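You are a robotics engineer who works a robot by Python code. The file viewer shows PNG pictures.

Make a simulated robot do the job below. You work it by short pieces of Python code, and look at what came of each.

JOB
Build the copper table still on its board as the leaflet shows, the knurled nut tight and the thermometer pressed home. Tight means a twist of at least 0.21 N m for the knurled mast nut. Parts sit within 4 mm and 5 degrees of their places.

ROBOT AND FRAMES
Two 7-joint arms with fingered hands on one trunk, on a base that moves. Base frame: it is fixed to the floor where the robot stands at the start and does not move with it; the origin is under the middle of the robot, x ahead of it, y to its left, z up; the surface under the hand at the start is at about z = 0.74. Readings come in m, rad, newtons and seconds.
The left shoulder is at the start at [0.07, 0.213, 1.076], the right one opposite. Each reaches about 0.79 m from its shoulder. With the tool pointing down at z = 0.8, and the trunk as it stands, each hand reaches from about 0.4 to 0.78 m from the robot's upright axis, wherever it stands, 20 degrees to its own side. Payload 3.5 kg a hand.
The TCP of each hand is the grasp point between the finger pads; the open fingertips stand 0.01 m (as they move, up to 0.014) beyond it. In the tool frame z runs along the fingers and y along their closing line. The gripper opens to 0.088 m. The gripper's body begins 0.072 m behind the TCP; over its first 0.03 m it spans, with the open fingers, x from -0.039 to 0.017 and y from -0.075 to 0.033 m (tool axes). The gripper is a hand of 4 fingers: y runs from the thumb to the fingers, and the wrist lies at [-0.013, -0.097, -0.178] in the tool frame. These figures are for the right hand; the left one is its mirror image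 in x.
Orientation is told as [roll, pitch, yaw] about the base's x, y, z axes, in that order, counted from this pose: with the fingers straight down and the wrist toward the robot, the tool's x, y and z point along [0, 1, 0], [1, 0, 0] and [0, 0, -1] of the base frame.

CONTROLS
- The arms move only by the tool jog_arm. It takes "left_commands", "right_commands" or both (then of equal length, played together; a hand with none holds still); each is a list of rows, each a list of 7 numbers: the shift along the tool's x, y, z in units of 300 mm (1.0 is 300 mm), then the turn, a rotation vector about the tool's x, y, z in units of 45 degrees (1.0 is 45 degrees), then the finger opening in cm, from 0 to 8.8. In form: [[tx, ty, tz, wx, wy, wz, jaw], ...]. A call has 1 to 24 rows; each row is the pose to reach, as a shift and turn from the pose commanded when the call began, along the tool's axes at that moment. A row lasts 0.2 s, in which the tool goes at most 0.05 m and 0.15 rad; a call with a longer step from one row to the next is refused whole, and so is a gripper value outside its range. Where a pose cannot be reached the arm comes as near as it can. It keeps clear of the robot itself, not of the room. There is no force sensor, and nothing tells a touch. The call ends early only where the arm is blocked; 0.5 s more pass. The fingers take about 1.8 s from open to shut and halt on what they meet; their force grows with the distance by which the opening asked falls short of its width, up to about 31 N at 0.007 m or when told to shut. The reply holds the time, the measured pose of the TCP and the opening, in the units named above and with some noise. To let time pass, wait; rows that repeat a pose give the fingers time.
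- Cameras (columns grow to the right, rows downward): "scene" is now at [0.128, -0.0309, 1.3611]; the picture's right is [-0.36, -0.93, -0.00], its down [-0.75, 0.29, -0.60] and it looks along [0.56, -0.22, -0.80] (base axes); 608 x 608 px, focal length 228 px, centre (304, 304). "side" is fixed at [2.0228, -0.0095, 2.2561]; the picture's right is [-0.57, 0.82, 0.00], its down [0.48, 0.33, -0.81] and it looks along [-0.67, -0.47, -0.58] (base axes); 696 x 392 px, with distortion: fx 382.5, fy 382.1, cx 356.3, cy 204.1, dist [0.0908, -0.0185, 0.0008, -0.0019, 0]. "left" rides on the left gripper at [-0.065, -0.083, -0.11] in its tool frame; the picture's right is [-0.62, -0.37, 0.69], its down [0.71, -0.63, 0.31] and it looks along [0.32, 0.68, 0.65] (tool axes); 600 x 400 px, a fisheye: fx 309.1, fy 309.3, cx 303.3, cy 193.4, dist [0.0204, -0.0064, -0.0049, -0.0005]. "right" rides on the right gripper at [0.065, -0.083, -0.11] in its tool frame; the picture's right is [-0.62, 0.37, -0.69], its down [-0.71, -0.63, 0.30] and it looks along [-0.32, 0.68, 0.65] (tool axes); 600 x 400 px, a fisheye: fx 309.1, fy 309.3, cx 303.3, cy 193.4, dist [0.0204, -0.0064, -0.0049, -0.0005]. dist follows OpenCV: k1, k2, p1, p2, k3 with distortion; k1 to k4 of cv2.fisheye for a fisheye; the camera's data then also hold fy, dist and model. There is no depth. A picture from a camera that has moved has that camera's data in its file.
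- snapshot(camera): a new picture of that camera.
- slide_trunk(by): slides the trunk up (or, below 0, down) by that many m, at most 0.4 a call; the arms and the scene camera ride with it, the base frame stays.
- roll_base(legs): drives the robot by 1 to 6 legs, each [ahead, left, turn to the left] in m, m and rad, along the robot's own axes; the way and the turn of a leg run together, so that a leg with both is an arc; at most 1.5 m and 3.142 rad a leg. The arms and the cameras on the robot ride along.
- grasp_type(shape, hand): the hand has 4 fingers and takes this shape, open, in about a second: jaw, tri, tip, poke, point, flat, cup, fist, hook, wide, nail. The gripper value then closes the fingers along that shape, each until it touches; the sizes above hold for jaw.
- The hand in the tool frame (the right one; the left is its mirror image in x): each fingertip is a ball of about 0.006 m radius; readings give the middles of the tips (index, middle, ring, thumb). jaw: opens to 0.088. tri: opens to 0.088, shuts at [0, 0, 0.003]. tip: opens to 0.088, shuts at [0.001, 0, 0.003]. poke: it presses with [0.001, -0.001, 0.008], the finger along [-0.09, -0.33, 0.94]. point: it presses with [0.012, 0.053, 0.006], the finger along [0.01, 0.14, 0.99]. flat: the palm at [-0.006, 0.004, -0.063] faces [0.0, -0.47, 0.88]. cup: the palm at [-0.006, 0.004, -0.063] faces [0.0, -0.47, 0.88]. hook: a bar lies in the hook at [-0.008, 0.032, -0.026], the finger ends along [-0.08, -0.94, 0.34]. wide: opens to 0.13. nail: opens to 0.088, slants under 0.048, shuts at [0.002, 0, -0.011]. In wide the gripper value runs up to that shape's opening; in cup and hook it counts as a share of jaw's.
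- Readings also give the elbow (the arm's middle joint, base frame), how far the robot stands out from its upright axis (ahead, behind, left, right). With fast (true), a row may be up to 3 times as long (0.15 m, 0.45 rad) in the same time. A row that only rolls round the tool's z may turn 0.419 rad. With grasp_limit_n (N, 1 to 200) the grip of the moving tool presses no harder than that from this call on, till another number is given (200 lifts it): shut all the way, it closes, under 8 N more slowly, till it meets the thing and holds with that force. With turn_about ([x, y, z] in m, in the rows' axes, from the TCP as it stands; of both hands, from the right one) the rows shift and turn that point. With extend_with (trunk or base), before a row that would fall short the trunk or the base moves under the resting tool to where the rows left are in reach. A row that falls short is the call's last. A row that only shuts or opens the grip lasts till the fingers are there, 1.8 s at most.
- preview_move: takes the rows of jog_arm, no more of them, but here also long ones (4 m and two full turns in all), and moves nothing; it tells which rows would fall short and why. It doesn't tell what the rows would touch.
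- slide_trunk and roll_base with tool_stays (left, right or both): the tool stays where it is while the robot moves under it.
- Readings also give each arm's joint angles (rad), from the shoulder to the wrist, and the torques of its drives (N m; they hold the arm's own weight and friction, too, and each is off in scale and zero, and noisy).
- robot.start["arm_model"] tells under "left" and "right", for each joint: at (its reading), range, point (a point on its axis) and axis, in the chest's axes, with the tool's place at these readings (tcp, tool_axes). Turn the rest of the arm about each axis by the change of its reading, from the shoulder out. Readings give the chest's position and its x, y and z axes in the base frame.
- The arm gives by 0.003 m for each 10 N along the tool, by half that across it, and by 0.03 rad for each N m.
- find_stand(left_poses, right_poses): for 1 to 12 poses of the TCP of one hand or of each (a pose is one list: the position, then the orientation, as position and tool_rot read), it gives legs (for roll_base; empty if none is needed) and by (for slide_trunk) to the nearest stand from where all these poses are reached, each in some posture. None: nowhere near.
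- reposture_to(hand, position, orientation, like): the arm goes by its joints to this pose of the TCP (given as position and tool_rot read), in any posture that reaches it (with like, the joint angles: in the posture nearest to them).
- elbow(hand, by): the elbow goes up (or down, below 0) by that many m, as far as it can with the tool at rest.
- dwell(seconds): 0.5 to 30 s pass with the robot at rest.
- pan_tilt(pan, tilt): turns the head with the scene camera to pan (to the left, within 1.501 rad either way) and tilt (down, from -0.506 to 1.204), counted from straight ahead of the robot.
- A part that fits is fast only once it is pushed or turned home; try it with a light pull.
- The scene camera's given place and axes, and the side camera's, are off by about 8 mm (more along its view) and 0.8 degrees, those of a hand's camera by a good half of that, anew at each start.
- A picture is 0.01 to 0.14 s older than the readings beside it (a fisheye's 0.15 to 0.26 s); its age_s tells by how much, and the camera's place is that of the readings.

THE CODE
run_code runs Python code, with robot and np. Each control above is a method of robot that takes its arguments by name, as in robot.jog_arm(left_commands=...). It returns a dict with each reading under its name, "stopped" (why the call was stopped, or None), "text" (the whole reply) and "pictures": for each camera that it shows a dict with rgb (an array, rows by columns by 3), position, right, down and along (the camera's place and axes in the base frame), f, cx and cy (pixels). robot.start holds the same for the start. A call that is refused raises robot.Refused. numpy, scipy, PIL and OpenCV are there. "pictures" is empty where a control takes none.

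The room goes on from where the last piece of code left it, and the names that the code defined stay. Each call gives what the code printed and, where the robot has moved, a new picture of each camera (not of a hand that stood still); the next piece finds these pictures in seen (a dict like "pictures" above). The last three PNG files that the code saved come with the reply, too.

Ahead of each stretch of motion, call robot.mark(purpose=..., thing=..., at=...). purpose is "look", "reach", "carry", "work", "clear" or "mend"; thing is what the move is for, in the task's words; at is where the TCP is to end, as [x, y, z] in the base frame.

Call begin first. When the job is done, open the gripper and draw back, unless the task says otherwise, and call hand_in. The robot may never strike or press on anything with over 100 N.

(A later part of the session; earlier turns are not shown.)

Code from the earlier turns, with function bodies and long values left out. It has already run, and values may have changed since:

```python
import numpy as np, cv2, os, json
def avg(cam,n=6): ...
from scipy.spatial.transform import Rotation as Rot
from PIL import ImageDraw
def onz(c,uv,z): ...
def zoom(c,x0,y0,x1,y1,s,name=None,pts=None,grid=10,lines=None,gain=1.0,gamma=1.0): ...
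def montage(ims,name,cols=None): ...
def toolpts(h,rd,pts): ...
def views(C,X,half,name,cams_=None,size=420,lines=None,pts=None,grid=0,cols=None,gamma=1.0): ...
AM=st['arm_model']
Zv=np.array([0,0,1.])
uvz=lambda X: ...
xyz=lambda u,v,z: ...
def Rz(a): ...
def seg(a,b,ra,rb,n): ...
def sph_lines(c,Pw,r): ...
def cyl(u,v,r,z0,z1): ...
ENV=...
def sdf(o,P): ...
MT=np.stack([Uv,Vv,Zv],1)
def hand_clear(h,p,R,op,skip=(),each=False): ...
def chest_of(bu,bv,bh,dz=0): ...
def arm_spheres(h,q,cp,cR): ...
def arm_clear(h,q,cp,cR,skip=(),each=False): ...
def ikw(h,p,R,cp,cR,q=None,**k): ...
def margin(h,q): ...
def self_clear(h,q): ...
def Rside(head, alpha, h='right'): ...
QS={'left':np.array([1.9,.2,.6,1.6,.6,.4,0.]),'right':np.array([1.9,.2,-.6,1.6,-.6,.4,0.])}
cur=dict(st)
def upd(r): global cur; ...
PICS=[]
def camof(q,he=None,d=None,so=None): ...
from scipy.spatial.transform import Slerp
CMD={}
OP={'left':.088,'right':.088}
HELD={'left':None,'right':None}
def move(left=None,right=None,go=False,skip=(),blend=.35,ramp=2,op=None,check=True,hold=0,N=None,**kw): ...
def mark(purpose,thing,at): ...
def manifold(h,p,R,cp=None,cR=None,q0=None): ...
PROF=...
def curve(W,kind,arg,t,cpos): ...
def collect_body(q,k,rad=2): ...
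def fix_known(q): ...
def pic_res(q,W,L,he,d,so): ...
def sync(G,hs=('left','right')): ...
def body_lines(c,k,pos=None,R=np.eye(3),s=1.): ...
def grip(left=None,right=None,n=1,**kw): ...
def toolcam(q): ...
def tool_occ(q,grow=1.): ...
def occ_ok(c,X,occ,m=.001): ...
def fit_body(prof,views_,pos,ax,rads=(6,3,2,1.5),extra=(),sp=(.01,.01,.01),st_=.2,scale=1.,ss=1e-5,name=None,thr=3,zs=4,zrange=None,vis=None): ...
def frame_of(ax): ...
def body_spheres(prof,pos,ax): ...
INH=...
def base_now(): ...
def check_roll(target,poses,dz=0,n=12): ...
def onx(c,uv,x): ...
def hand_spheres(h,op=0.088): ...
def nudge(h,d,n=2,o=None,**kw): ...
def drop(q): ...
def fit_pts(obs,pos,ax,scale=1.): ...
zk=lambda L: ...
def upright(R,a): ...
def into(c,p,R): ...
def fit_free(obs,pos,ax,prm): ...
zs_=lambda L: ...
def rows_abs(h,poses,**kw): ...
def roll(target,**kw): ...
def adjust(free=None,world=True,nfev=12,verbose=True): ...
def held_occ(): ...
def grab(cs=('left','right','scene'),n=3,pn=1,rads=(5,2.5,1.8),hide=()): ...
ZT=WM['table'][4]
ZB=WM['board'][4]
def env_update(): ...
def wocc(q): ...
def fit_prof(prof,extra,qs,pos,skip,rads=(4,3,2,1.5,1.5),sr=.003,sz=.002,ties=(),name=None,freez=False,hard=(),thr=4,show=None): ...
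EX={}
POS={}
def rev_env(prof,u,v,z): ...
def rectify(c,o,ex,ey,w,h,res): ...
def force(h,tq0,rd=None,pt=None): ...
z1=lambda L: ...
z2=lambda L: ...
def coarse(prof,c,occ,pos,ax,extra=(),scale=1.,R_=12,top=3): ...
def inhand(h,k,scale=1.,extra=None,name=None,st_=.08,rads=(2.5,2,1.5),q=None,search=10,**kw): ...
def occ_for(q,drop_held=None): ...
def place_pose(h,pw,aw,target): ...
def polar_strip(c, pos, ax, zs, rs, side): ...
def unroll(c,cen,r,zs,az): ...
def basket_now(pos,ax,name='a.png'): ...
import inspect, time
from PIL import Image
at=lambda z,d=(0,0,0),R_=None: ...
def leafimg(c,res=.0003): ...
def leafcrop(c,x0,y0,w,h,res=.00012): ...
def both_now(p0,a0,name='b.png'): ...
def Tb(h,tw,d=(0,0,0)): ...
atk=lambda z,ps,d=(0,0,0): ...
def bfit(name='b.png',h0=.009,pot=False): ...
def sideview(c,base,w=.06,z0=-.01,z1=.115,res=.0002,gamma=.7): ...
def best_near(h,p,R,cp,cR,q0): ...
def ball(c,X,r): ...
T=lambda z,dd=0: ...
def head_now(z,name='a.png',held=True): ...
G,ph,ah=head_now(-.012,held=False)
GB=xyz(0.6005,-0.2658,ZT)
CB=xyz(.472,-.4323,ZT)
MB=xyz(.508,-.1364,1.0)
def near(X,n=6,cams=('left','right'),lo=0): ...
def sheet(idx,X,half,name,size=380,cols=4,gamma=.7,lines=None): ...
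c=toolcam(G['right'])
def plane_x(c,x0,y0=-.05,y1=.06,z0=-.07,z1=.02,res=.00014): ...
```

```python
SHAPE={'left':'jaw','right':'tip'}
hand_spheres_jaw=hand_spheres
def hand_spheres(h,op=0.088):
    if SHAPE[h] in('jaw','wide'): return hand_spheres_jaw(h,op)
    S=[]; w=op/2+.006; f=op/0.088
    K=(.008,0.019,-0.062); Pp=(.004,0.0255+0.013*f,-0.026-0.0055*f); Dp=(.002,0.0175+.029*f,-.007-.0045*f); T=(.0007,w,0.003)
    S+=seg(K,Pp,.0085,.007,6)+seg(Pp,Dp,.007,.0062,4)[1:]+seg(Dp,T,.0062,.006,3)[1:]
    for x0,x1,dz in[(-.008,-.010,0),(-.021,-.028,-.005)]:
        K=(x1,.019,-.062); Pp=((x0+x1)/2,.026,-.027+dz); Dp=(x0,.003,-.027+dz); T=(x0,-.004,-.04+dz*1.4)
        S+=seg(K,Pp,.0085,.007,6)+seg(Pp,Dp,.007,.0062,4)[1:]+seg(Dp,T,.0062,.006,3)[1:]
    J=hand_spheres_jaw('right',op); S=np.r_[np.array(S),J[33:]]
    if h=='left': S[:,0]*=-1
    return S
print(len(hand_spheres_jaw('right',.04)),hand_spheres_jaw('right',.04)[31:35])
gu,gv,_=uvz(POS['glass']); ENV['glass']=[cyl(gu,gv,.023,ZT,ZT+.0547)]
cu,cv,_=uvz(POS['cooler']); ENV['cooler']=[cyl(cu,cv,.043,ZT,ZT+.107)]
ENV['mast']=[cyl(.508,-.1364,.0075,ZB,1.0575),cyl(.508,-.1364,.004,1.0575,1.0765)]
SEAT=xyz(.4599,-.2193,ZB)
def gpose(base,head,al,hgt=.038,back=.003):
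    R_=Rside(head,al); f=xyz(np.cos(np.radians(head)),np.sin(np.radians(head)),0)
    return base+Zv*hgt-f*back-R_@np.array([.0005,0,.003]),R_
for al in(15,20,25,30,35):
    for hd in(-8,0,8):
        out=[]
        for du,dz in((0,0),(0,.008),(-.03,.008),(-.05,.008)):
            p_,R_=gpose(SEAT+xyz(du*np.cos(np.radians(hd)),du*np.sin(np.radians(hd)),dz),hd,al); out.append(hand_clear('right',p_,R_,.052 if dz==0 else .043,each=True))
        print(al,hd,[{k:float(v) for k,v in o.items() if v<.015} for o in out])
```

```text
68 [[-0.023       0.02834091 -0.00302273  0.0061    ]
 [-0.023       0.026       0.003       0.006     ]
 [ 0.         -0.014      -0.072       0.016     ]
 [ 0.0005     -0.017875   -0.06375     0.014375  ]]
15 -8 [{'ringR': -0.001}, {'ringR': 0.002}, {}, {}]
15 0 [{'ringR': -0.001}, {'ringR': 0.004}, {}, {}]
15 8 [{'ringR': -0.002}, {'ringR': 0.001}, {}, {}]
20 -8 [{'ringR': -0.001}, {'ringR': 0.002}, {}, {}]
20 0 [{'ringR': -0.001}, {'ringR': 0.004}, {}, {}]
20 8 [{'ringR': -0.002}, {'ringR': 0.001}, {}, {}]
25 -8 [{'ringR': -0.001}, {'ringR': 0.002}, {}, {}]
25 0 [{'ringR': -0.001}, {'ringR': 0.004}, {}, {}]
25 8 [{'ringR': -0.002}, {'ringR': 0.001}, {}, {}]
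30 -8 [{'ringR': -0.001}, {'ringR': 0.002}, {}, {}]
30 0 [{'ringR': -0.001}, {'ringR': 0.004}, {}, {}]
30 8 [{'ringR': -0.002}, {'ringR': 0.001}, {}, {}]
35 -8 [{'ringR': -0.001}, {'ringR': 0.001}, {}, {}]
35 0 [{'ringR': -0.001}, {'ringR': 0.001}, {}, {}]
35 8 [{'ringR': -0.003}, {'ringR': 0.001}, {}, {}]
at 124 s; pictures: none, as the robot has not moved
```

```python
def best_multi(h,p,R,cp,cR,skip=(),n=5):
    rs=np.random.RandomState(1); b=None
    for i in range(n):
        q0=[np.array(cur[h+'_joint angles']),QS[h]][i] if i<2 else rs.uniform(AM[h]['lim'][:,0]*.7,AM[h]['lim'][:,1]*.7)
        q,e=ikw(h,p,R,cp,cR,q0,it=40)
        if e<.001:
            sc=min(margin(h,q),self_clear(h,q)*6,arm_clear(h,q,cp,cR,skip)[0]*6)
            if b is None or sc>b[0]: b=(sc,q)
    return b
t0=time.time(); RES=[]
pI,RI=gpose(SEAT+Zv*.004,0,28); pF,RF=gpose(SEAT+xyz(-.075,0,.01),0,28)
for bu in(.02,-.06,-.14):
  for bv in(-.17,-.05,.07,.19):
    for bh in(0,-20,-40):
        cp,cR_=chest_of(bu,bv,bh); b=best_multi('right',pI,RI,cp,cR_,n=3)
        if b is None: continue
        b2=best_multi('right',pF,RF,cp,cR_,n=3)
        pk=[best_multi('right',*gpose(POS['glass'],hd,28),cp,cR_,n=2) for hd in(30,50)]
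        print(bu,bv,bh,'ins %.2f'%b[0],np.round(b[1],2),'front',None if b2 is None else round(b2[0],2),'pick',[None if x is None else round(x[0],2) for x in pk])
print(time.time()-t0)
for hd in(-60,-40,-20,0,20,30,40,50,60,70,90): print(hd,hand_clear('right',*gpose(POS['glass'],hd,28),.066,('glass',),each=True))
```

```text
0.02 -0.05 0 ins -0.03 [-0.19 -0.28  2.5   2.12 -1.41  0.17 -2.51] front -0.25 pick [np.float64(-0.05), np.float64(0.19)]
0.02 -0.05 -40 ins 0.18 [ 1.06 -0.09  1.39  1.68  0.45  1.82  0.32] front None pick [np.float64(-0.05), np.float64(0.2)]
0.02 0.07 -20 ins 0.22 [1.2  0.62 1.27 2.07 0.22 1.78 0.32] front 0.04 pick [np.float64(-0.05), np.float64(0.2)]
0.02 0.07 -40 ins 0.43 [1.25 0.21 1.26 1.79 0.25 1.58 0.24] front 0.25 pick [np.float64(-0.05), np.float64(0.2)]
0.02 0.19 0 ins 0.29 [1.77 1.19 0.61 2.23 0.79 1.56 1.18] front None pick [np.float64(-0.05), np.float64(0.2)]
0.02 0.19 -20 ins 0.50 [1.58 0.78 0.92 2.01 0.55 1.43 0.83] front 0.26 pick [np.float64(-0.05), np.float64(0.2)]
0.02 0.19 -40 ins 0.55 [ 1.34  0.46  1.15  1.73 -0.12  1.26 -0.05] front 0.52 pick [np.float64(-0.05), None]
-0.06 -0.05 -40 ins 0.13 [ 1.14 -0.27  1.39  1.29  0.46  1.57  0.33] front 0.19 pick [None, None]
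-0.06 0.07 0 ins 0.25 [0.93 0.95 1.69 2.05 0.47 1.76 0.44] front None pick [np.float64(-0.05), np.float64(0.2)]
-0.06 0.07 -20 ins 0.39 [1.12 0.45 1.58 1.73 0.76 1.62 0.59] front 0.22 pick [np.float64(-0.05), np.float64(0.2)]
-0.06 0.07 -40 ins 0.26 [ 1.41 -0.14  1.2   1.31  0.94  1.24  0.98] front 0.43 pick [None, None]
-0.06 0.19 0 ins 0.53 [1.68 1.09 0.79 1.99 0.59 1.38 0.92] front None pick [np.float64(-0.05), np.float64(0.2)]
-0.06 0.19 -20 ins 0.55 [1.42 0.7  1.15 1.73 0.29 1.29 0.42] front 0.51 pick [np.float64(-0.05), None]
-0.06 0.19 -40 ins 0.54 [1.47 0.14 1.08 1.34 0.4  1.05 0.55] front 0.71 pick [None, None]
-0.14 -0.17 0 ins 0.04 [ 1.18 -0.    1.12  1.2  -1.08  1.96 -0.72] front None pick [np.float64(-0.05), np.float64(0.2)]
-0.14 -0.17 -20 ins 0.02 [ 1.09 -0.38  1.47  0.89  0.18  1.6   0.11] front None pick [None, None]
-0.14 -0.05 0 ins 0.09 [ 1.75 -0.31  0.38  1.47  1.34  0.4   2.33] front None pick [np.float64(-0.05), np.float64(0.2)]
-0.14 -0.05 -20 ins 0.09 [ 1.41 -0.31  1.15  0.93  1.34  1.09  1.43] front None pick [None, None]
-0.14 0.07 0 ins 0.43 [1.04 0.77 1.76 1.71 0.85 1.58 0.68] front 0.26 pick [np.float64(-0.05), np.float64(0.2)]
-0.14 0.07 -20 ins 0.55 [ 1.17  0.32  1.47  1.4   0.06  1.41 -0.02] front 0.39 pick [None, None]
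-0.14 0.07 -40 ins 0.08 [ 1.34 -0.33  1.19  0.82  0.52  1.01  0.53] front 0.19 pick [None, None]
-0.14 0.19 0 ins 0.55 [1.25 1.07 1.34 1.71 0.13 1.26 0.23] front 0.53 pick [np.float64(-0.05), None]
-0.14 0.19 -20 ins 0.55 [1.24 0.54 1.42 1.36 0.11 1.14 0.05] front 0.71 pick [None, None]
-0.14 0.19 -40 ins 0.22 [ 1.41 -0.18  1.01  0.74  0.4   0.74  0.54] front 0.53 pick [None, None]
8.723201513290405
-60 {'table': np.float64(0.025), 'board': np.float64(0.021), 'ringR': np.float64(0.033)}
-40 {'table': np.float64(0.025), 'board': np.float64(0.016), 'mast': np.float64(-0.007), 'ringL': np.float64(0.005), 'ringR': np.float64(0.016), 'pot': np.float64(-0.01)}
-20 {'table': np.float64(0.025), 'board': np.float64(0.016), 'mast': np.float64(-0.021), 'ringL': np.float64(0.002), 'ringR': np.float64(-0.006), 'pot': np.float64(-0.013)}
0 {'table': np.float64(0.025), 'board': np.float64(0.017), 'mast': np.float64(0.017), 'ringR': np.float64(-0.034)}
20 {'table': np.float64(0.025), 'board': np.float64(0.025), 'ringR': np.float64(-0.034)}
30 {'table': np.float64(0.025), 'board': np.float64(0.026), 'ringR': np.float64(-0.018)}
40 {'table': np.float64(0.025), 'board': np.float64(0.03), 'ringR': np.float64(0.006)}
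50 {'table': np.float64(0.025), 'board': np.float64(0.035), 'ringR': np.float64(0.028), 'cooler': np.float64(0.029)}
60 {'table': np.float64(0.025), 'board': np.float64(0.032), 'cooler': np.float64(-0.001)}
70 {'table': np.float64(0.025), 'board': np.float64(0.031), 'cooler': np.float64(-0.031)}
90 {'table': np.float64(0.025), 'board': np.float64(0.03), 'cooler': np.float64(-0.034)}
at 124 s; pictures: none, as the robot has not moved
```

```python
def slerpR(A,B,t): return Slerp([0,1],Rot.from_matrix([A,B]))(t).as_matrix()
HD=51; AL=28
pk,Rk=gpose(POS['glass'],HD,AL); fw=xyz(np.cos(np.radians(HD)),np.sin(np.radians(HD)),0)
p0,R0_=CMD['right']; print(np.degrees(Rot.from_matrix(R0_.T@Rk).magnitude()))
W=[(p0+xyz(-.003,-.003,.032),R0_,.045),(xyz(.42,-.125,1.05),slerpR(R0_,Rk,.2),.055),(xyz(.47,-.26,1.0),slerpR(R0_,Rk,.55),.065),(pk-fw*.04+Zv*.075,slerpR(R0_,Rk,.95),.068),(pk-fw*.018+Zv*.012,Rk,.068,.5)]
PO=move(right=W,hold=2,skip=('head',))
print([round(float(hand_clear('right',p,R_,o)[0]),3) for p,R_,o in PO['right']])
b=best_multi('right',pk,Rk,np.array(cur['chest position']),np.array(cur['chest axes']).T); print(b)
```

```text
93.30456139242204
right 19 rows; hand (0.011, 'cooler', 14) arm (0.017, 'cooler', 18) held (9.0,) ikerr 0.0000 margin 0.06 [ 1.42  0.77  0.89  1.92 -0.55  0.93 -0.39]
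preview: every row is in reach
[0.008, 0.012, 0.025, 0.039, 0.032, 0.037, 0.065, 0.1, 0.115, 0.084, 0.056, 0.04, 0.027, 0.015, 0.011, 0.014, 0.015, 0.015, 0.015]
(np.float64(0.13997372532686142), array([ 0.60911318,  0.7390046 ,  1.94310742,  1.85129366, -0.36250781,
        0.78973448, -0.96881652]))
at 124 s; pictures: scene, side
```

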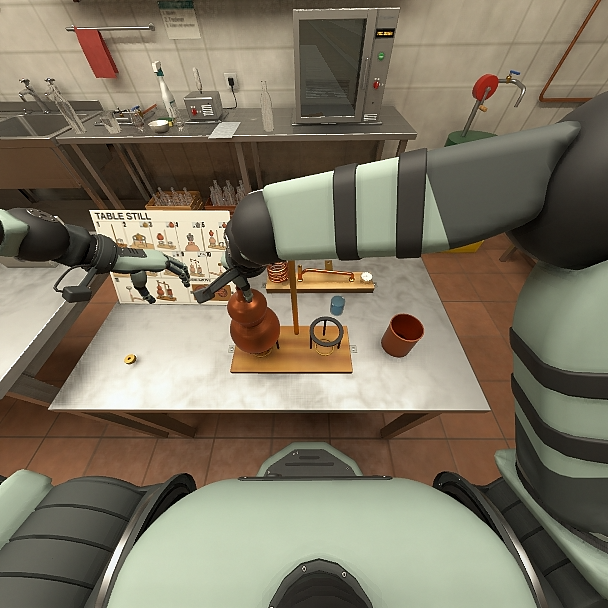

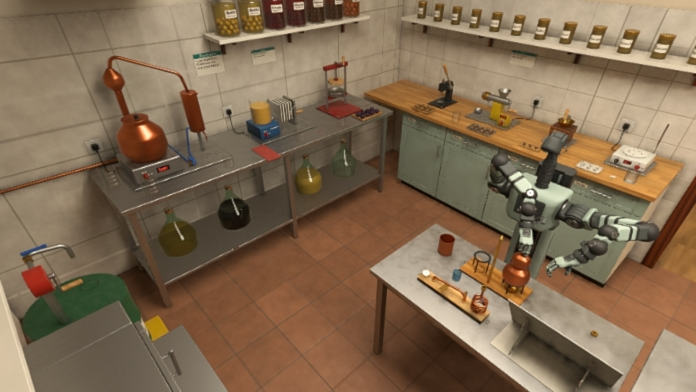

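```python
hand_spheres_tip=hand_spheres
def hand_spheres(h,op=0.088):
    if SHAPE[h]!='tri': return hand_spheres_tip(h,op)
    J=hand_spheres_jaw(h,op); SHAPE[h]='tip'; T=hand_spheres_tip(h,op); SHAPE[h]='tri'
    return np.r_[J[:22],T[22:33],J[33:]]
SHAPE['right']='tri'
def gpose(base,head,al,hgt=.028,back=0.):
    R_=Rside(head,al); f=xyz(np.cos(np.radians(head)),np.sin(np.radians(head)),0)
    return base+Zv*hgt-f*back-R_@np.array([0,0,.0022]),R_
cp0=np.array(cur['chest position']); cR=np.array(cur['chest axes']).T
EN=dict(ENV); ringonly=ENV['ringR'][:1]
for al in(28,32,35,38):
    p_,R_=gpose(SEAT+Zv*.007,0,al); S=hand_spheres('right',.043); P=(p_+S[:,:3]@R_.T)@MT
    print('al',al,'headroom %.4f'%(sdf(ringonly[0],P)-S[:,3]).min())
    for hd in(38,42,46,50):
        p_,R_=gpose(POS['glass'],hd,al); hc=hand_clear('right',p_,R_,.066,('glass','table'),each=True)
        p2=p_-xyz(np.cos(np.radians(hd)),np.sin(np.radians(hd)),0)*.012+Zv*.02; hc2=hand_clear('right',p2,R_,.066,('glass','table'))
        M,_,_=manifold('right',p_,R_,cp0,cR,np.array([1.42,.77,.89,1.92,-.55,.93,-.39])); ac=[arm_clear('right',q,cp0,cR)[0] for q in M]
        print('   ',hd,{k:float(v) for k,v in hc.items()},round(hc2[0],3),'arm',np.round(ac[::2],3))
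SHAPE['right']='tip'
```

```text
al 28 headroom 0.0133
    38 {'board': 0.023, 'ringR': -0.0} 0.006 arm [-0.001  0.001  0.006  0.008  0.008  0.008  0.008  0.008  0.008  0.008
  0.008  0.008  0.008  0.008  0.008  0.008]
    42 {'board': 0.025, 'ringR': 0.009} 0.015 arm [0.007 0.011 0.018 0.018 0.018 0.018 0.018 0.017 0.018 0.018 0.018 0.018
 0.018 0.018 0.018]
    46 {'board': 0.027, 'ringR': 0.015} 0.025 arm [0.017 0.023 0.028 0.028 0.028 0.02  0.011 0.01  0.017 0.026 0.028 0.028
 0.028 0.028 0.028]
    50 {'board': 0.03, 'ringR': 0.019, 'cooler': 0.031} 0.024 arm [0.03  0.035 0.033 0.024 0.017 0.007 0.002 0.006 0.013 0.02  0.025 0.029
 0.034 0.035]
al 32 headroom 0.0085
    38 {'board': 0.025, 'ringR': -0.005} 0.003 arm [0.003 0.003 0.003 0.003 0.003 0.003 0.003 0.003 0.003 0.003 0.003 0.003
 0.003 0.003 0.003 0.003]
    42 {'board': 0.027, 'ringR': 0.005} 0.013 arm [0.011 0.013 0.013 0.013 0.013 0.013 0.013 0.013 0.013 0.013 0.013 0.013
 0.013 0.013 0.013]
    46 {'board': 0.03, 'ringR': 0.015} 0.022 arm [0.02  0.023 0.023 0.023 0.023 0.023 0.019 0.014 0.017 0.023 0.023 0.023
 0.023 0.023]
    50 {'board': 0.031, 'ringR': 0.022, 'cooler': 0.034} 0.027 arm [0.032 0.034 0.034 0.032 0.025 0.017 0.01  0.008 0.011 0.017 0.025 0.03
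 0.034]
al 35 headroom 0.0049
    38 {'board': 0.028, 'ringR': -0.008} 0.001 arm [0. 0. 0. 0. 0. 0. 0. 0. 0. 0. 0. 0. 0. 0. 0. 0.]
    42 {'board': 0.029, 'ringR': 0.001} 0.011 arm [0.01 0.01 0.01 0.01 0.01 0.01 0.01 0.01 0.01 0.01 0.01 0.01 0.01 0.01]
    46 {'board': 0.032, 'ringR': 0.011} 0.02 arm [0.02  0.02  0.02  0.02  0.02  0.02  0.02  0.018 0.019 0.02  0.02  0.02
 0.02  0.02 ]
    50 {'board': 0.031, 'ringR': 0.021} 0.03 arm [0.03  0.03  0.03  0.03  0.03  0.027 0.019 0.013 0.012 0.015 0.021 0.029
 0.03 ]
al 38 headroom 0.0014
    38 {'board': 0.03, 'ringR': -0.011} 0.0 arm [-0. -0. -0. -0. -0. -0. -0. -0. -0. -0. -0. -0. -0. -0. -0. -0.]
    42 {'board': 0.032, 'ringR': -0.001} 0.01 arm [0.009 0.009 0.009 0.009 0.009 0.009 0.009 0.009 0.009 0.009 0.009 0.009
 0.009 0.009 0.009]
    46 {'board': 0.033, 'ringR': 0.008} 0.019 arm [0.018 0.018 0.018 0.018 0.018 0.018 0.018 0.018 0.018 0.018 0.018 0.018
 0.018 0.018]
    50 {'board': 0.032, 'ringR': 0.018} 0.028 arm [0.028 0.028 0.028 0.028 0.028 0.028 0.026 0.018 0.015 0.016 0.022 0.028
 0.028]
at 124 s; pictures: none, as the robot has not moved
```

```python
SHAPE['right']='tri'
for hd in(95,105,115,125):
    p_,R_=gpose(POS['glass'],hd,30); hc=hand_clear('right',p_,R_,.066,('glass','table'),each=True); b=best_multi('right',p_,R_,cp0,cR,n=6)
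    print(hd,{k:float(v) for k,v in hc.items()},None if b is None else (round(b[0],2),np.round(b[1],2),arm_clear('right',b[1],cp0,cR)))
SHAPE['right']='tip'
ims=[]
for i in(79,75):
    q=PICS[i]; c=camof(q); rd=q['rd']; S,Wj=arm_spheres('right',np.array(rd['right_joint angles']),np.array(rd['chest position']),np.array(rd['chest axes']).T)
    H=hand_spheres('right',.04)[-12:]; H=np.c_[toolpts('right',rd,H[:,:3]),H[:,3]]; S=np.r_[S[8:],H]
    ims.append(zoom(c,410,215,570,325,4.7,lines=sph_lines(c,S[:,:3],S[:,3]),grid=0,gamma=.7))
q=PICS[79]; ims.append(zoom(camof(q),410,215,570,325,4.7,grid=0,gamma=.7))
montage(ims,'a.png',2)
```

```text
95 {'board': 0.024, 'rack': 0.033, 'cooler': -0.033} (np.float64(-0.2), array([ 1.66,  0.3 ,  0.03,  1.27, -1.02,  0.11,  0.15]), (np.float64(-0.03303185658361421), 'cooler'))
105 {'board': 0.025, 'rack': 0.031, 'cooler': -0.001} (np.float64(-0.06), array([ 1.07,  0.73,  1.7 ,  1.22,  0.32, -0.48, -0.92]), (np.float64(-0.010378817863403843), 'cooler'))
115 {'board': 0.027, 'rack': 0.025, 'cooler': 0.032} (np.float64(0.11), array([ 1.15,  0.6 ,  1.68,  0.95,  0.51, -0.74, -1.09]), (np.float64(0.017911729743510366), 'cooler'))
125 {'board': 0.03, 'rack': 0.017} (np.float64(0.21), array([ 1.25,  0.38,  1.46,  0.54,  0.58, -1.11, -1.22]), (np.float64(0.03435167210745224), 'cooler'))
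at 124 s; pictures: a.png
```

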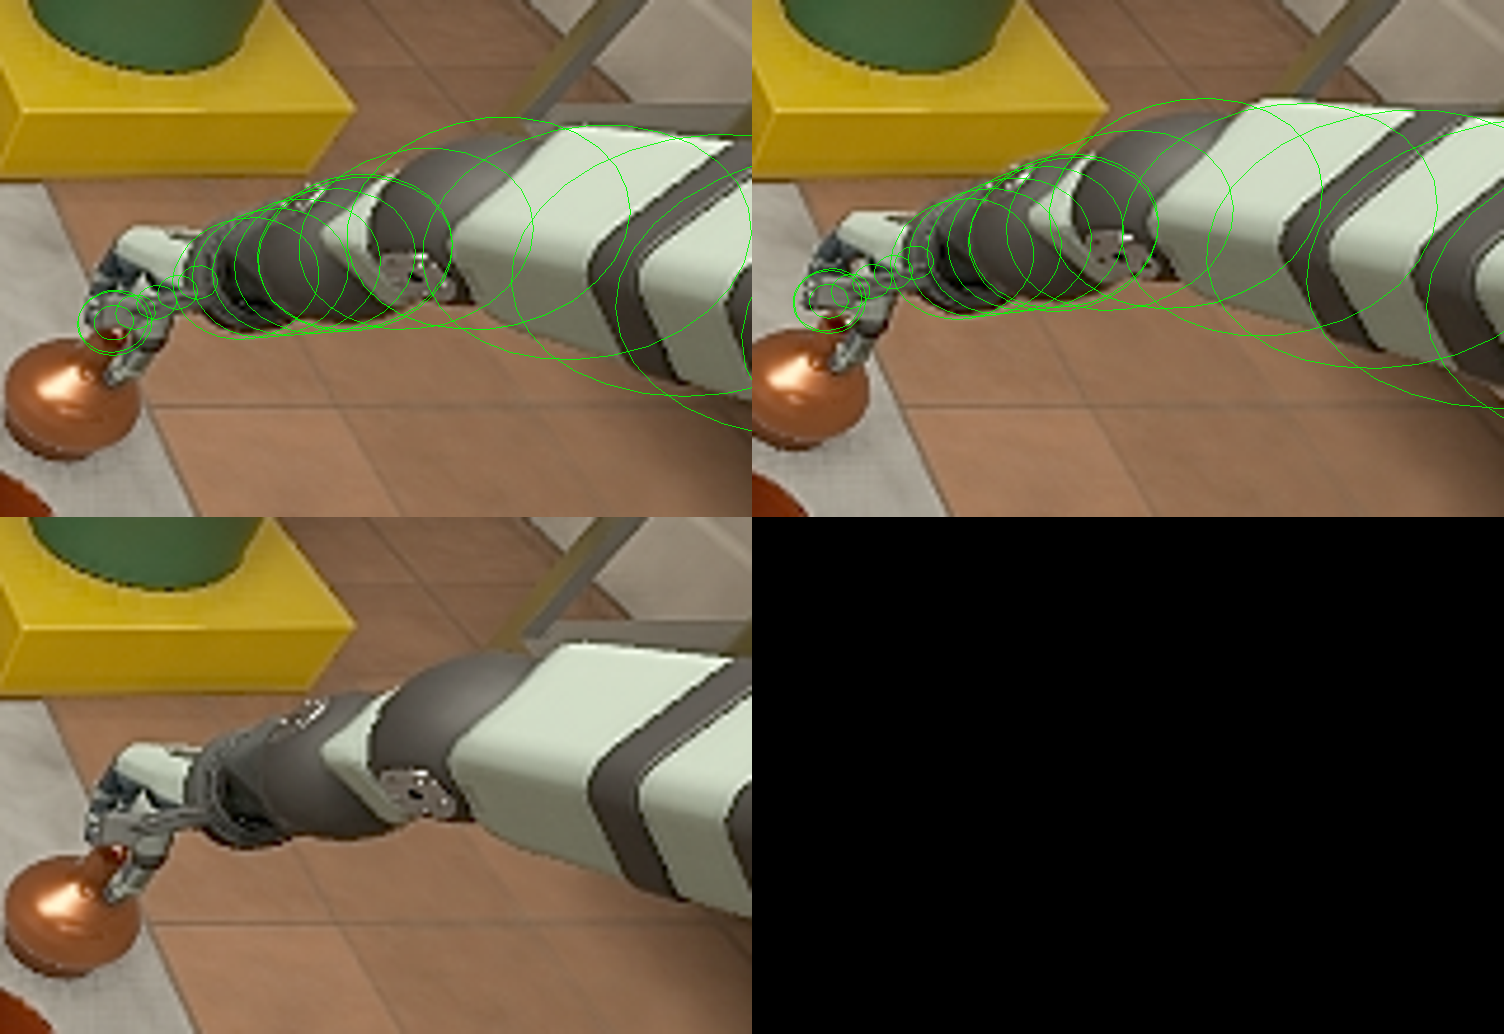

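```python
HD=47; AL=30
pk,Rk=gpose(POS['glass'],HD,AL); fw=xyz(np.cos(np.radians(HD)),np.sin(np.radians(HD)),0)
p0,R0_=CMD['right']
W=[(p0+xyz(-.003,-.003,.032),R0_,.045),(xyz(.418,-.125,1.05),slerpR(R0_,Rk,.2),.055),(xyz(.465,-.255,1.0),slerpR(R0_,Rk,.55),.068),(pk-fw*.02+Zv*.115,slerpR(R0_,Rk,.93),.078),(pk-fw*.012+Zv*.065,Rk,.082,.6)]
PO=move(right=W,hold=1,skip=('head',))
cl=[round(float(hand_clear('right',p,R_,o)[0]),3) for p,R_,o in PO['right']]; print(cl)
if min(cl)>.006:
    mark('reach','glass',pk)
    r=move(right=W,hold=1,skip=('head',),go=True)
    r=upd(robot.grasp_type(shape='tri',hand='right')); SHAPE['right']='tri'; OP['right']=r['right_gripper_width']; print(r['right_fingertips'],r['right_gripper_width'],r['right_joint angles'],uvz(np.array(r['right_elbow'])))
    G=grab(('right','left','scene')); sync(G,('right',))
    pg_,ag,s_=fit_body(PROF['glass'],[(camof(G['right']),occ_for(G['right']))],POS['glass'],Zv,sp=(.005,.005,.0003),st_=.002,name='a.png'); print(uvz(pg_))
```

```text
right 17 rows; hand (0.035, 'mast', 4) arm (0.062, 'cooler', 16) held (9.0,) ikerr 0.0000 margin 0.04 [ 1.68  0.7   0.85  2.02 -0.1   1.1   0.07]
preview: every row is in reach
[0.008, 0.012, 0.024, 0.041, 0.035, 0.036, 0.06, 0.092, 0.115, 0.097, 0.073, 0.055, 0.053, 0.049, 0.039, 0.035, 0.035]
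right 17 rows; hand (0.035, 'mast', 4) arm (0.062, 'cooler', 16) held (9.0,) ikerr 0.0000 margin 0.04 [ 1.68  0.7   0.85  2.02 -0.1   1.1   0.07]
right at [ 0.5909 -0.2779  0.8342] read-cmd mm [ 2.6  1.8 -2. ] mrad [-4.  5.  5.] w 0.081 t 127.8
NOTE ["right joints allow a turn about the tool's z of: [0.0, 0.0]"]
[[0.0066, 0.0495, 0.0023], [-0.0067, 0.047, 0.0037], [-0.021, -0.0058, -0.0476], [0.0001, -0.0503, 0.0011]] 0.0847 [1.784, 0.614, 0.737, 2.018, -0.023, 1.096, 0.255] [ 0.34488551 -0.54202214  1.1079    ]
[(62, 0.09), (85, 0.11), (263, 0.1)]
{'right': [-1.8, -0.2, 0.5, -1.4, -1.8, 0.3], 'left': [0.3, 0.9, -1.1, -0.2, 0.8, 0.6], 'scene': [-0.2, -0.0, 0.1, 0.1, -0.4, 0.1]}
sync right [ 3.   2.  -1.2] [-1.  5.  7.]
  fit n [89] med 0.20 px sd mm [0.2 0.1 0.2] deg [0.1 0.1] scale 1.000
[ 0.60056244 -0.26779665  0.74011819]
at 129 s; pictures: scene, right, side, a.png
```

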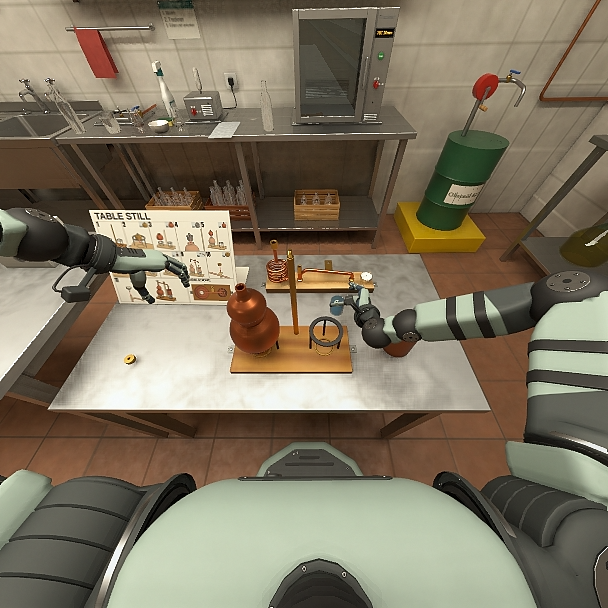

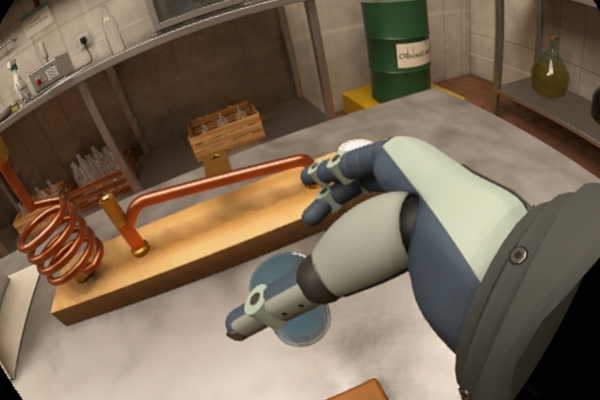

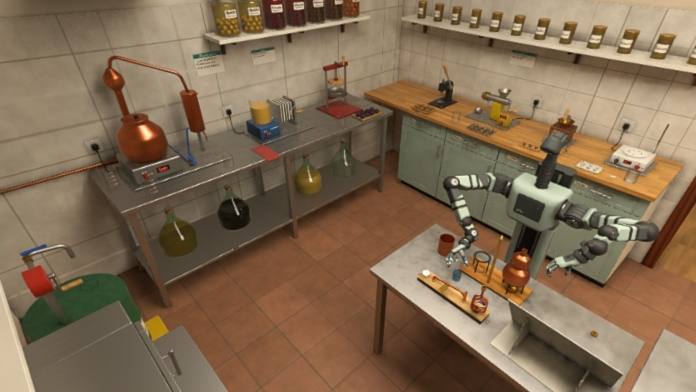

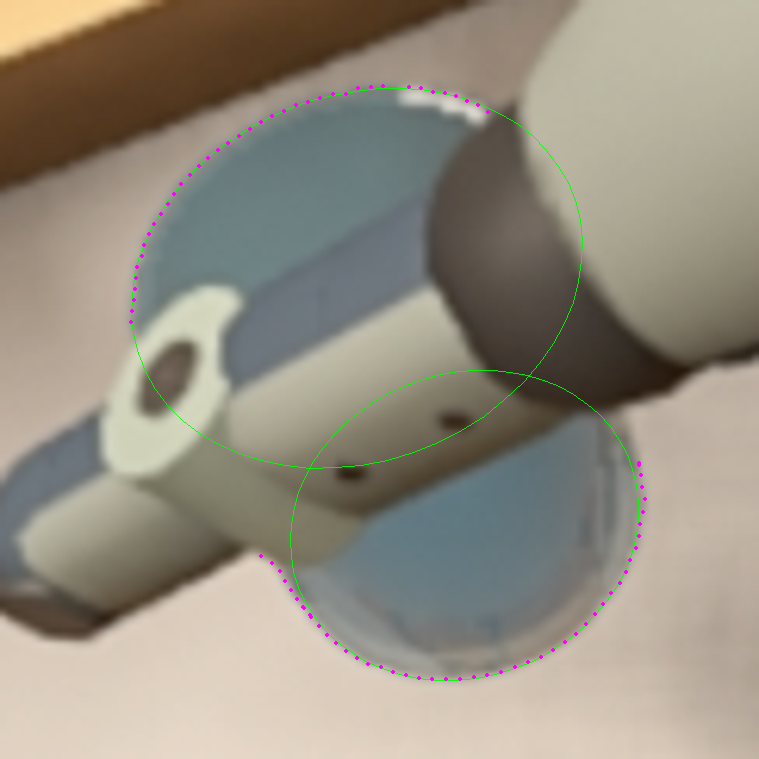

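```python
W=[(pk-fw*.010+Zv*.012,Rk,.07,.5),(pk,Rk,.064,.25)]
PO=move(right=W,hold=2,skip=('glass',))
print([round(float(hand_clear('right',p,R_,o,[k for k in ENV if k!='glass'])[0]),3) for p,R_,o in PO['right']])
def rel_pose(p,R_,stand):
    # pose that has, from the present stand, the same relation to the robot as (p,R_) has from 'stand'
    cp,a=base_now(); c2,R2=chest_of(*stand); M=Rz(a)@R2.T; return np.r_[cp[:2],c2[2]]+M@(p-c2),M@R_
def prev_long(h,poses):
    p0,Ra=CMD[h]; rows=[[float(x) for x in np.r_[Ra.T@(p-p0)/.3,Rot.from_matrix(Ra.T@R).as_rotvec()/(np.pi/4),4.]] for p,R in poses]
    return robot.preview_move(**{h+'_commands':rows})['text'].split('\n')[0][:500]
for stand in((-.14,.07,0),(-.14,.10,0),(-.14,.13,0),(-.10,.12,-10)):
    P=[(pk,Rk),(pk+Zv*.15,Rk)]+[rel_pose(*gpose(SEAT+xyz(du,0,dz),0,AL),stand) for du,dz in((-.08,.15),(-.08,.012),(0,.008),(0,0),(-.06,0),(-.07,.15))]
    print(stand,np.round(uvz(P[2][0]),3),prev_long('right',P))
```

```text
right 8 rows; hand (0.014, 'table', 5) arm (0.019, 'cooler', 7) held (9.0,) ikerr 0.0000 margin 0.51 [ 1.65  0.45  0.59  1.83 -0.29  1.1   0.21]
preview: every row is in reach
[0.03, 0.021, 0.014, 0.011, 0.009, 0.008, 0.008, 0.008]
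(-0.14, 0.07, 0) [ 0.544 -0.462  0.932] every row is in reach
(-0.14, 0.1, 0) [ 0.544 -0.492  0.932] every row is in reach
(-0.14, 0.13, 0) [ 0.544 -0.522  0.932] every row is in reach
(-0.1, 0.12, -10) [ 0.555 -0.424  0.932] every row is in reach
at 129 s; pictures: scene, side
```

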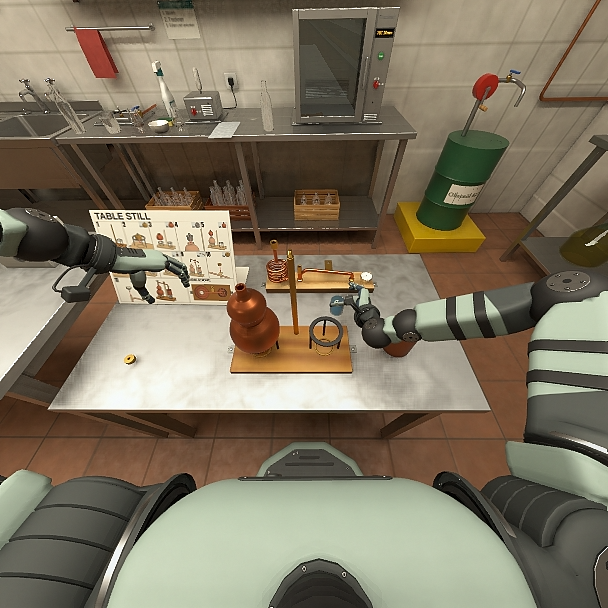

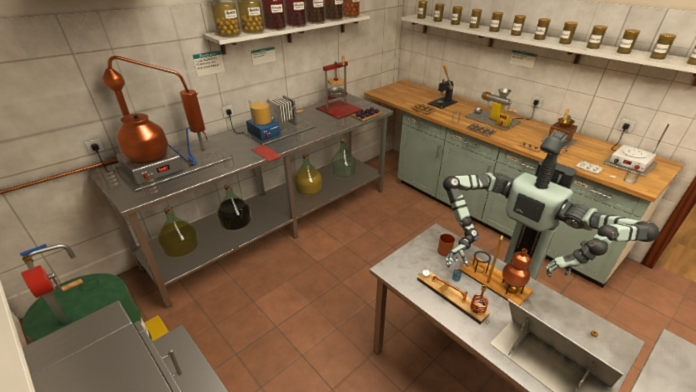

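```python
pk,Rk=gpose(POS['glass'],HD,AL,.029)
W=[(pk-fw*.010+Zv*.012,Rk,.07,.5),(pk,Rk,.062,.25)]
r=move(right=W,hold=2,skip=('glass',),go=True); print(r['right_fingertips'],r['right_joint angles'])
G=grab(('right','scene')); sync(G,('right',))
pg_,ag,s_=fit_body(PROF['glass'],[(camof(G['right']),occ_for(G['right']))],POS['glass'],Zv,sp=(.005,.005,.0003),st_=.002,name='a.png'); print(uvz(pg_))
p0,R0_=CMD['right']; T=p0+np.array(r['right_fingertips'])@R0_.T-pg_; lf=np.cross(Zv,fw); print(np.round(np.c_[T@fw,T@lf,T[:,2]]*1000,1))
```

```text
right 8 rows; hand (0.015, 'table', 5) arm (0.02, 'cooler', 7) held (9.0,) ikerr 0.0000 margin 0.51 [ 1.65  0.46  0.59  1.84 -0.29  1.1   0.21]
right at [ 0.5991 -0.2692  0.7702] read-cmd mm [ 1.1 -2.  -0.1] mrad [-4. -3. -3.] w 0.0601 t 130.5
NOTE ["right joints allow a turn about the tool's z of: [4.014, -0.873]"]
[[0.0073, 0.0372, 0.003], [-0.0085, 0.0378, 0.0029], [-0.0206, -0.0063, -0.0452], [-0.0003, -0.037, 0.0022]] [1.662, 0.447, 0.571, 1.843, -0.293, 1.115, 0.218]
[(84, 0.12), (240, 0.1)]
{'right': [-2.1, 1.2, 0.2, -1.2, -1.3, 0.1], 'scene': [-0.1, -0.1, -0.0, 0.0, -0.4, -0.1]}
sync right [ 1.1 -0.6 -0.1] [-2. -2. -4.]
  fit n [103] med 0.20 px sd mm [0.2 0.1 0.1] deg [0.1 0.1] scale 1.000
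[ 0.59892208 -0.26715306  0.73995658]
[[  5.1 -39.9  35.1]
 [ -2.9 -40.5  21.5]
 [-50.5   3.9  34.9]
 [  0.8  34.3  28.7]]
at 131 s; pictures: scene, right, side, a.png
```

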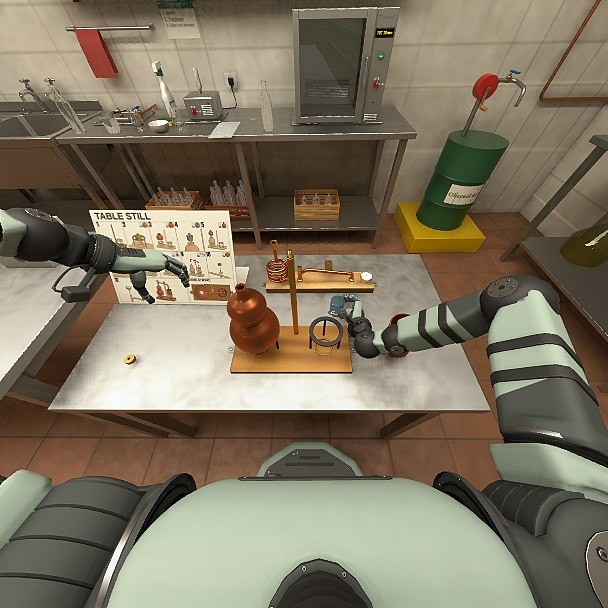

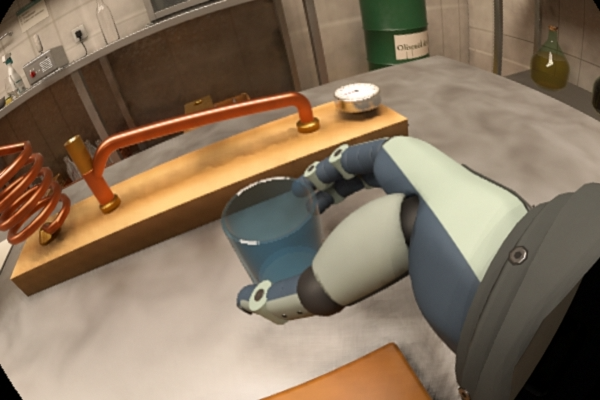

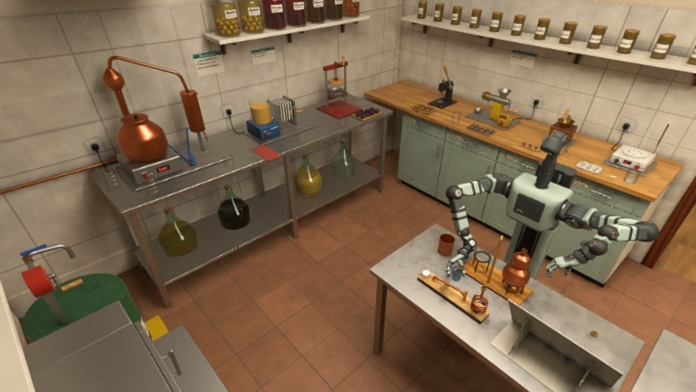

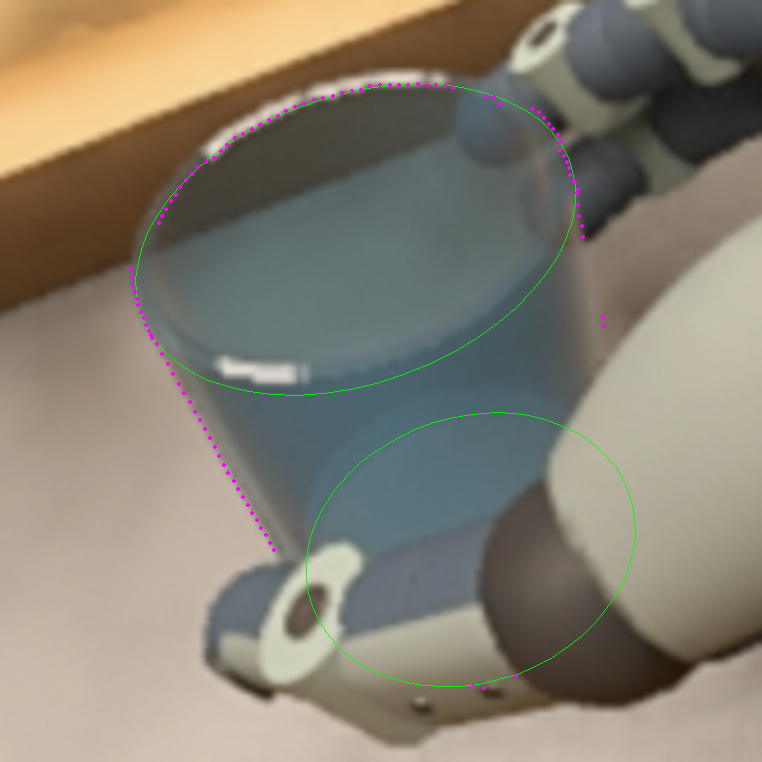

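```python
p1=p0+lf*.0013
r=rows_abs('right',[(p1,R0_,.054),(p1,R0_,.03),(p1,R0_,.03),(p1,R0_,.03),(p1,R0_,.03)],grasp_limit_n=8); print(r['right_fingertips'])
INH['right']=(R0_.T@(POS['glass']-p1),R0_.T@Zv)
inhand('right','glass',search=0,rads=(2.5,2,1.5),st_=.03,sp=(.002,.002,.002),name='a.png')
mark('carry','glass',gpose(SEAT,0,AL,.029)[0])
r=nudge('right',[0,0,.02],n=3,hold=2); print(r['right_fingertips'])
inhand('right','glass',search=0,rads=(2.5,2,1.5),st_=.03,sp=(.002,.002,.002),name='b.png')
p,a=INH['right']; print(uvz(CMD['right'][1]@a))
```

```text
right at [ 0.5992 -0.2688  0.7701] read-cmd [-1.4 -1.5  1.2] [-2. -1.  1.] w 0.0372 tq [14.9, -0.47, 4.48, -0.24, -0.88, 0.31, 0.05] t 132.5
[[0.0069, 0.0252, 0.0026], [-0.0072, 0.0246, 0.0033], [-0.0207, -0.0062, -0.0519], [-0.0005, -0.0263, 0.0023]]
  fit n [113] med 0.29 px sd mm [0.1 0.2 0.4] deg [0.3 0.5] scale 1.000
  glass in hand [-0.0259 -0.0019  0.0154] [ 0.876  0.039 -0.481] moved 2.3 mm w 0.0372
right at [ 0.5992 -0.2688  0.7901] read-cmd mm [-0.5 -0.6 -0.2] mrad [-2. -1.  1.] w 0.0373 t 133.6
NOTE ["right joints allow a turn about the tool's z of: [4.014, -0.698]"]
[[0.0072, 0.0241, 0.0037], [-0.0072, 0.0246, 0.0033], [-0.0211, -0.004, -0.0554], [-0.0009, -0.0264, 0.0022]]
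  fit n [125] med 0.34 px sd mm [0.1 0.2 0.3] deg [0.3 0.4] scale 1.000
  glass in hand [-0.0255 -0.0028  0.0143] [ 0.884  0.059 -0.463] moved 1.5 mm w 0.0373
[ 0.06961862 -0.0082292   0.99753974]
at 134 s; pictures: scene, right, side, a.png, b.png
```

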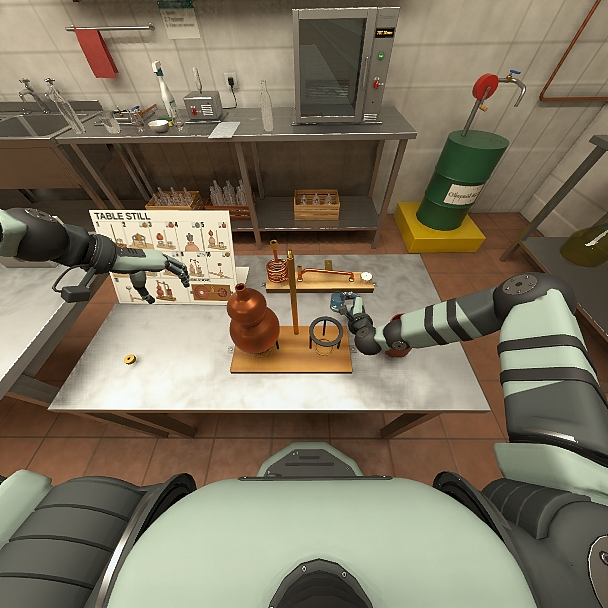

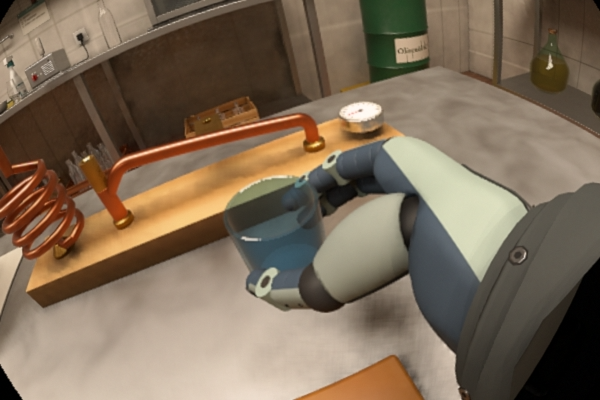

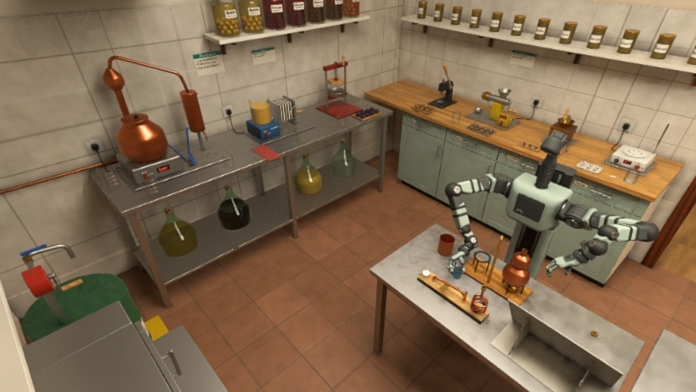

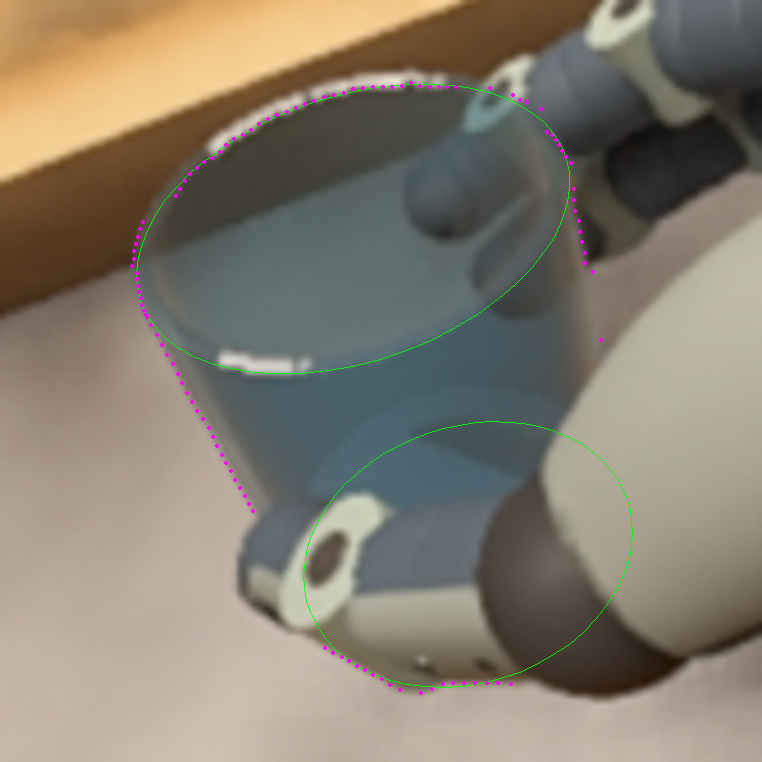

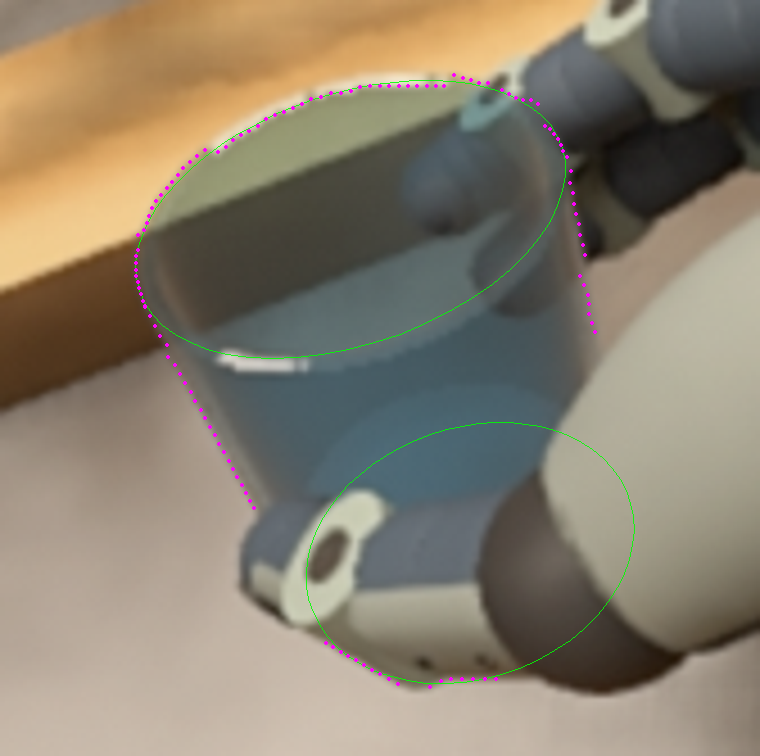

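```python
INH['right']=(R0_.T@(POS['glass']-p1),R0_.T@Zv); HELD['right']=body_spheres(PROF['glass'],*INH['right']); ENV.pop('glass',None)
QREF={'cam':'right','raw':avg('right',3),'rd':dict(cur)}
cs=camof(PICS[3])
print('cabinet foot',[np.round(uvz(np.ravel(onz(cs,px,0.0))),2) for px in((405,183),(470,213),(600,275))])
print('counter edge',[np.round(uvz(np.ravel(onz(cs,px,0.9))),2) for px in((368,90),(480,141),(655,220))])
csn=camof(G['scene']); print('left table',[np.round(uvz(np.ravel(onz(csn,px,0.74))),2) for px in((0,398),(60,322),(95,275))])
print(cur['stands out'],uvz(np.array(cur['left_elbow'])))
STG=(-.14,.10,0)
pc,Rc=rel_pose(*gpose(SEAT+xyz(-.075,0,.125),0,AL,.029),STG); print(uvz(pc))
p0,R0_=CMD['right']
W=[(p0+xyz(0,0,.075),R0_,.03,.8),(xyz(.585,-.36,.905),slerpR(R0_,Rc,.4),.03),(pc,Rc,.03,.8)]
PO=move(right=W)
check_roll(STG,{'right':(pc,Rc),'left':CMD['left']})
```

```text
cabinet foot [array([-0.86, -1.79,  0.  ]), array([-0.91, -1.  ,  0.  ]), array([-0.96,  0.14,  0.  ])]
counter edge [array([-0.79, -2.34,  0.9 ]), array([-0.63, -0.92,  0.9 ]), array([-0.46,  0.28,  0.9 ])]
left table [array([0.32, 0.65, 0.74]), array([0.56, 0.65, 0.74]), array([0.78, 0.65, 0.74])]
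[0.607, 0.265, 0.554, 0.41] [0.16594481 0.30439489 1.1814    ]
[ 0.54893189 -0.49171643  0.90844283]
right 11 rows; hand (0.017, 'ringR', 0) arm (0.033, 'ringR', 0) held (0.028, 'table', 0) ikerr 0.0000 margin 0.15 [2.25 0.06 0.27 2.2  1.23 0.63 2.38]
preview: every row is in reach
right roll min [(0.03, 'ringR', 'held', np.float64(0.91)), (0.03, 'ringR', 'held', np.float64(0.82))] ends at [ 0.383 -0.216  0.908] ik 0.0
left roll min [(0.095, 'head', 'hand', np.float64(0.0)), (0.117, 'head', 'hand', np.float64(0.09))] ends at [0.306 0.403 1.   ] ik 0.0
at 134 s; pictures: scene, side
```

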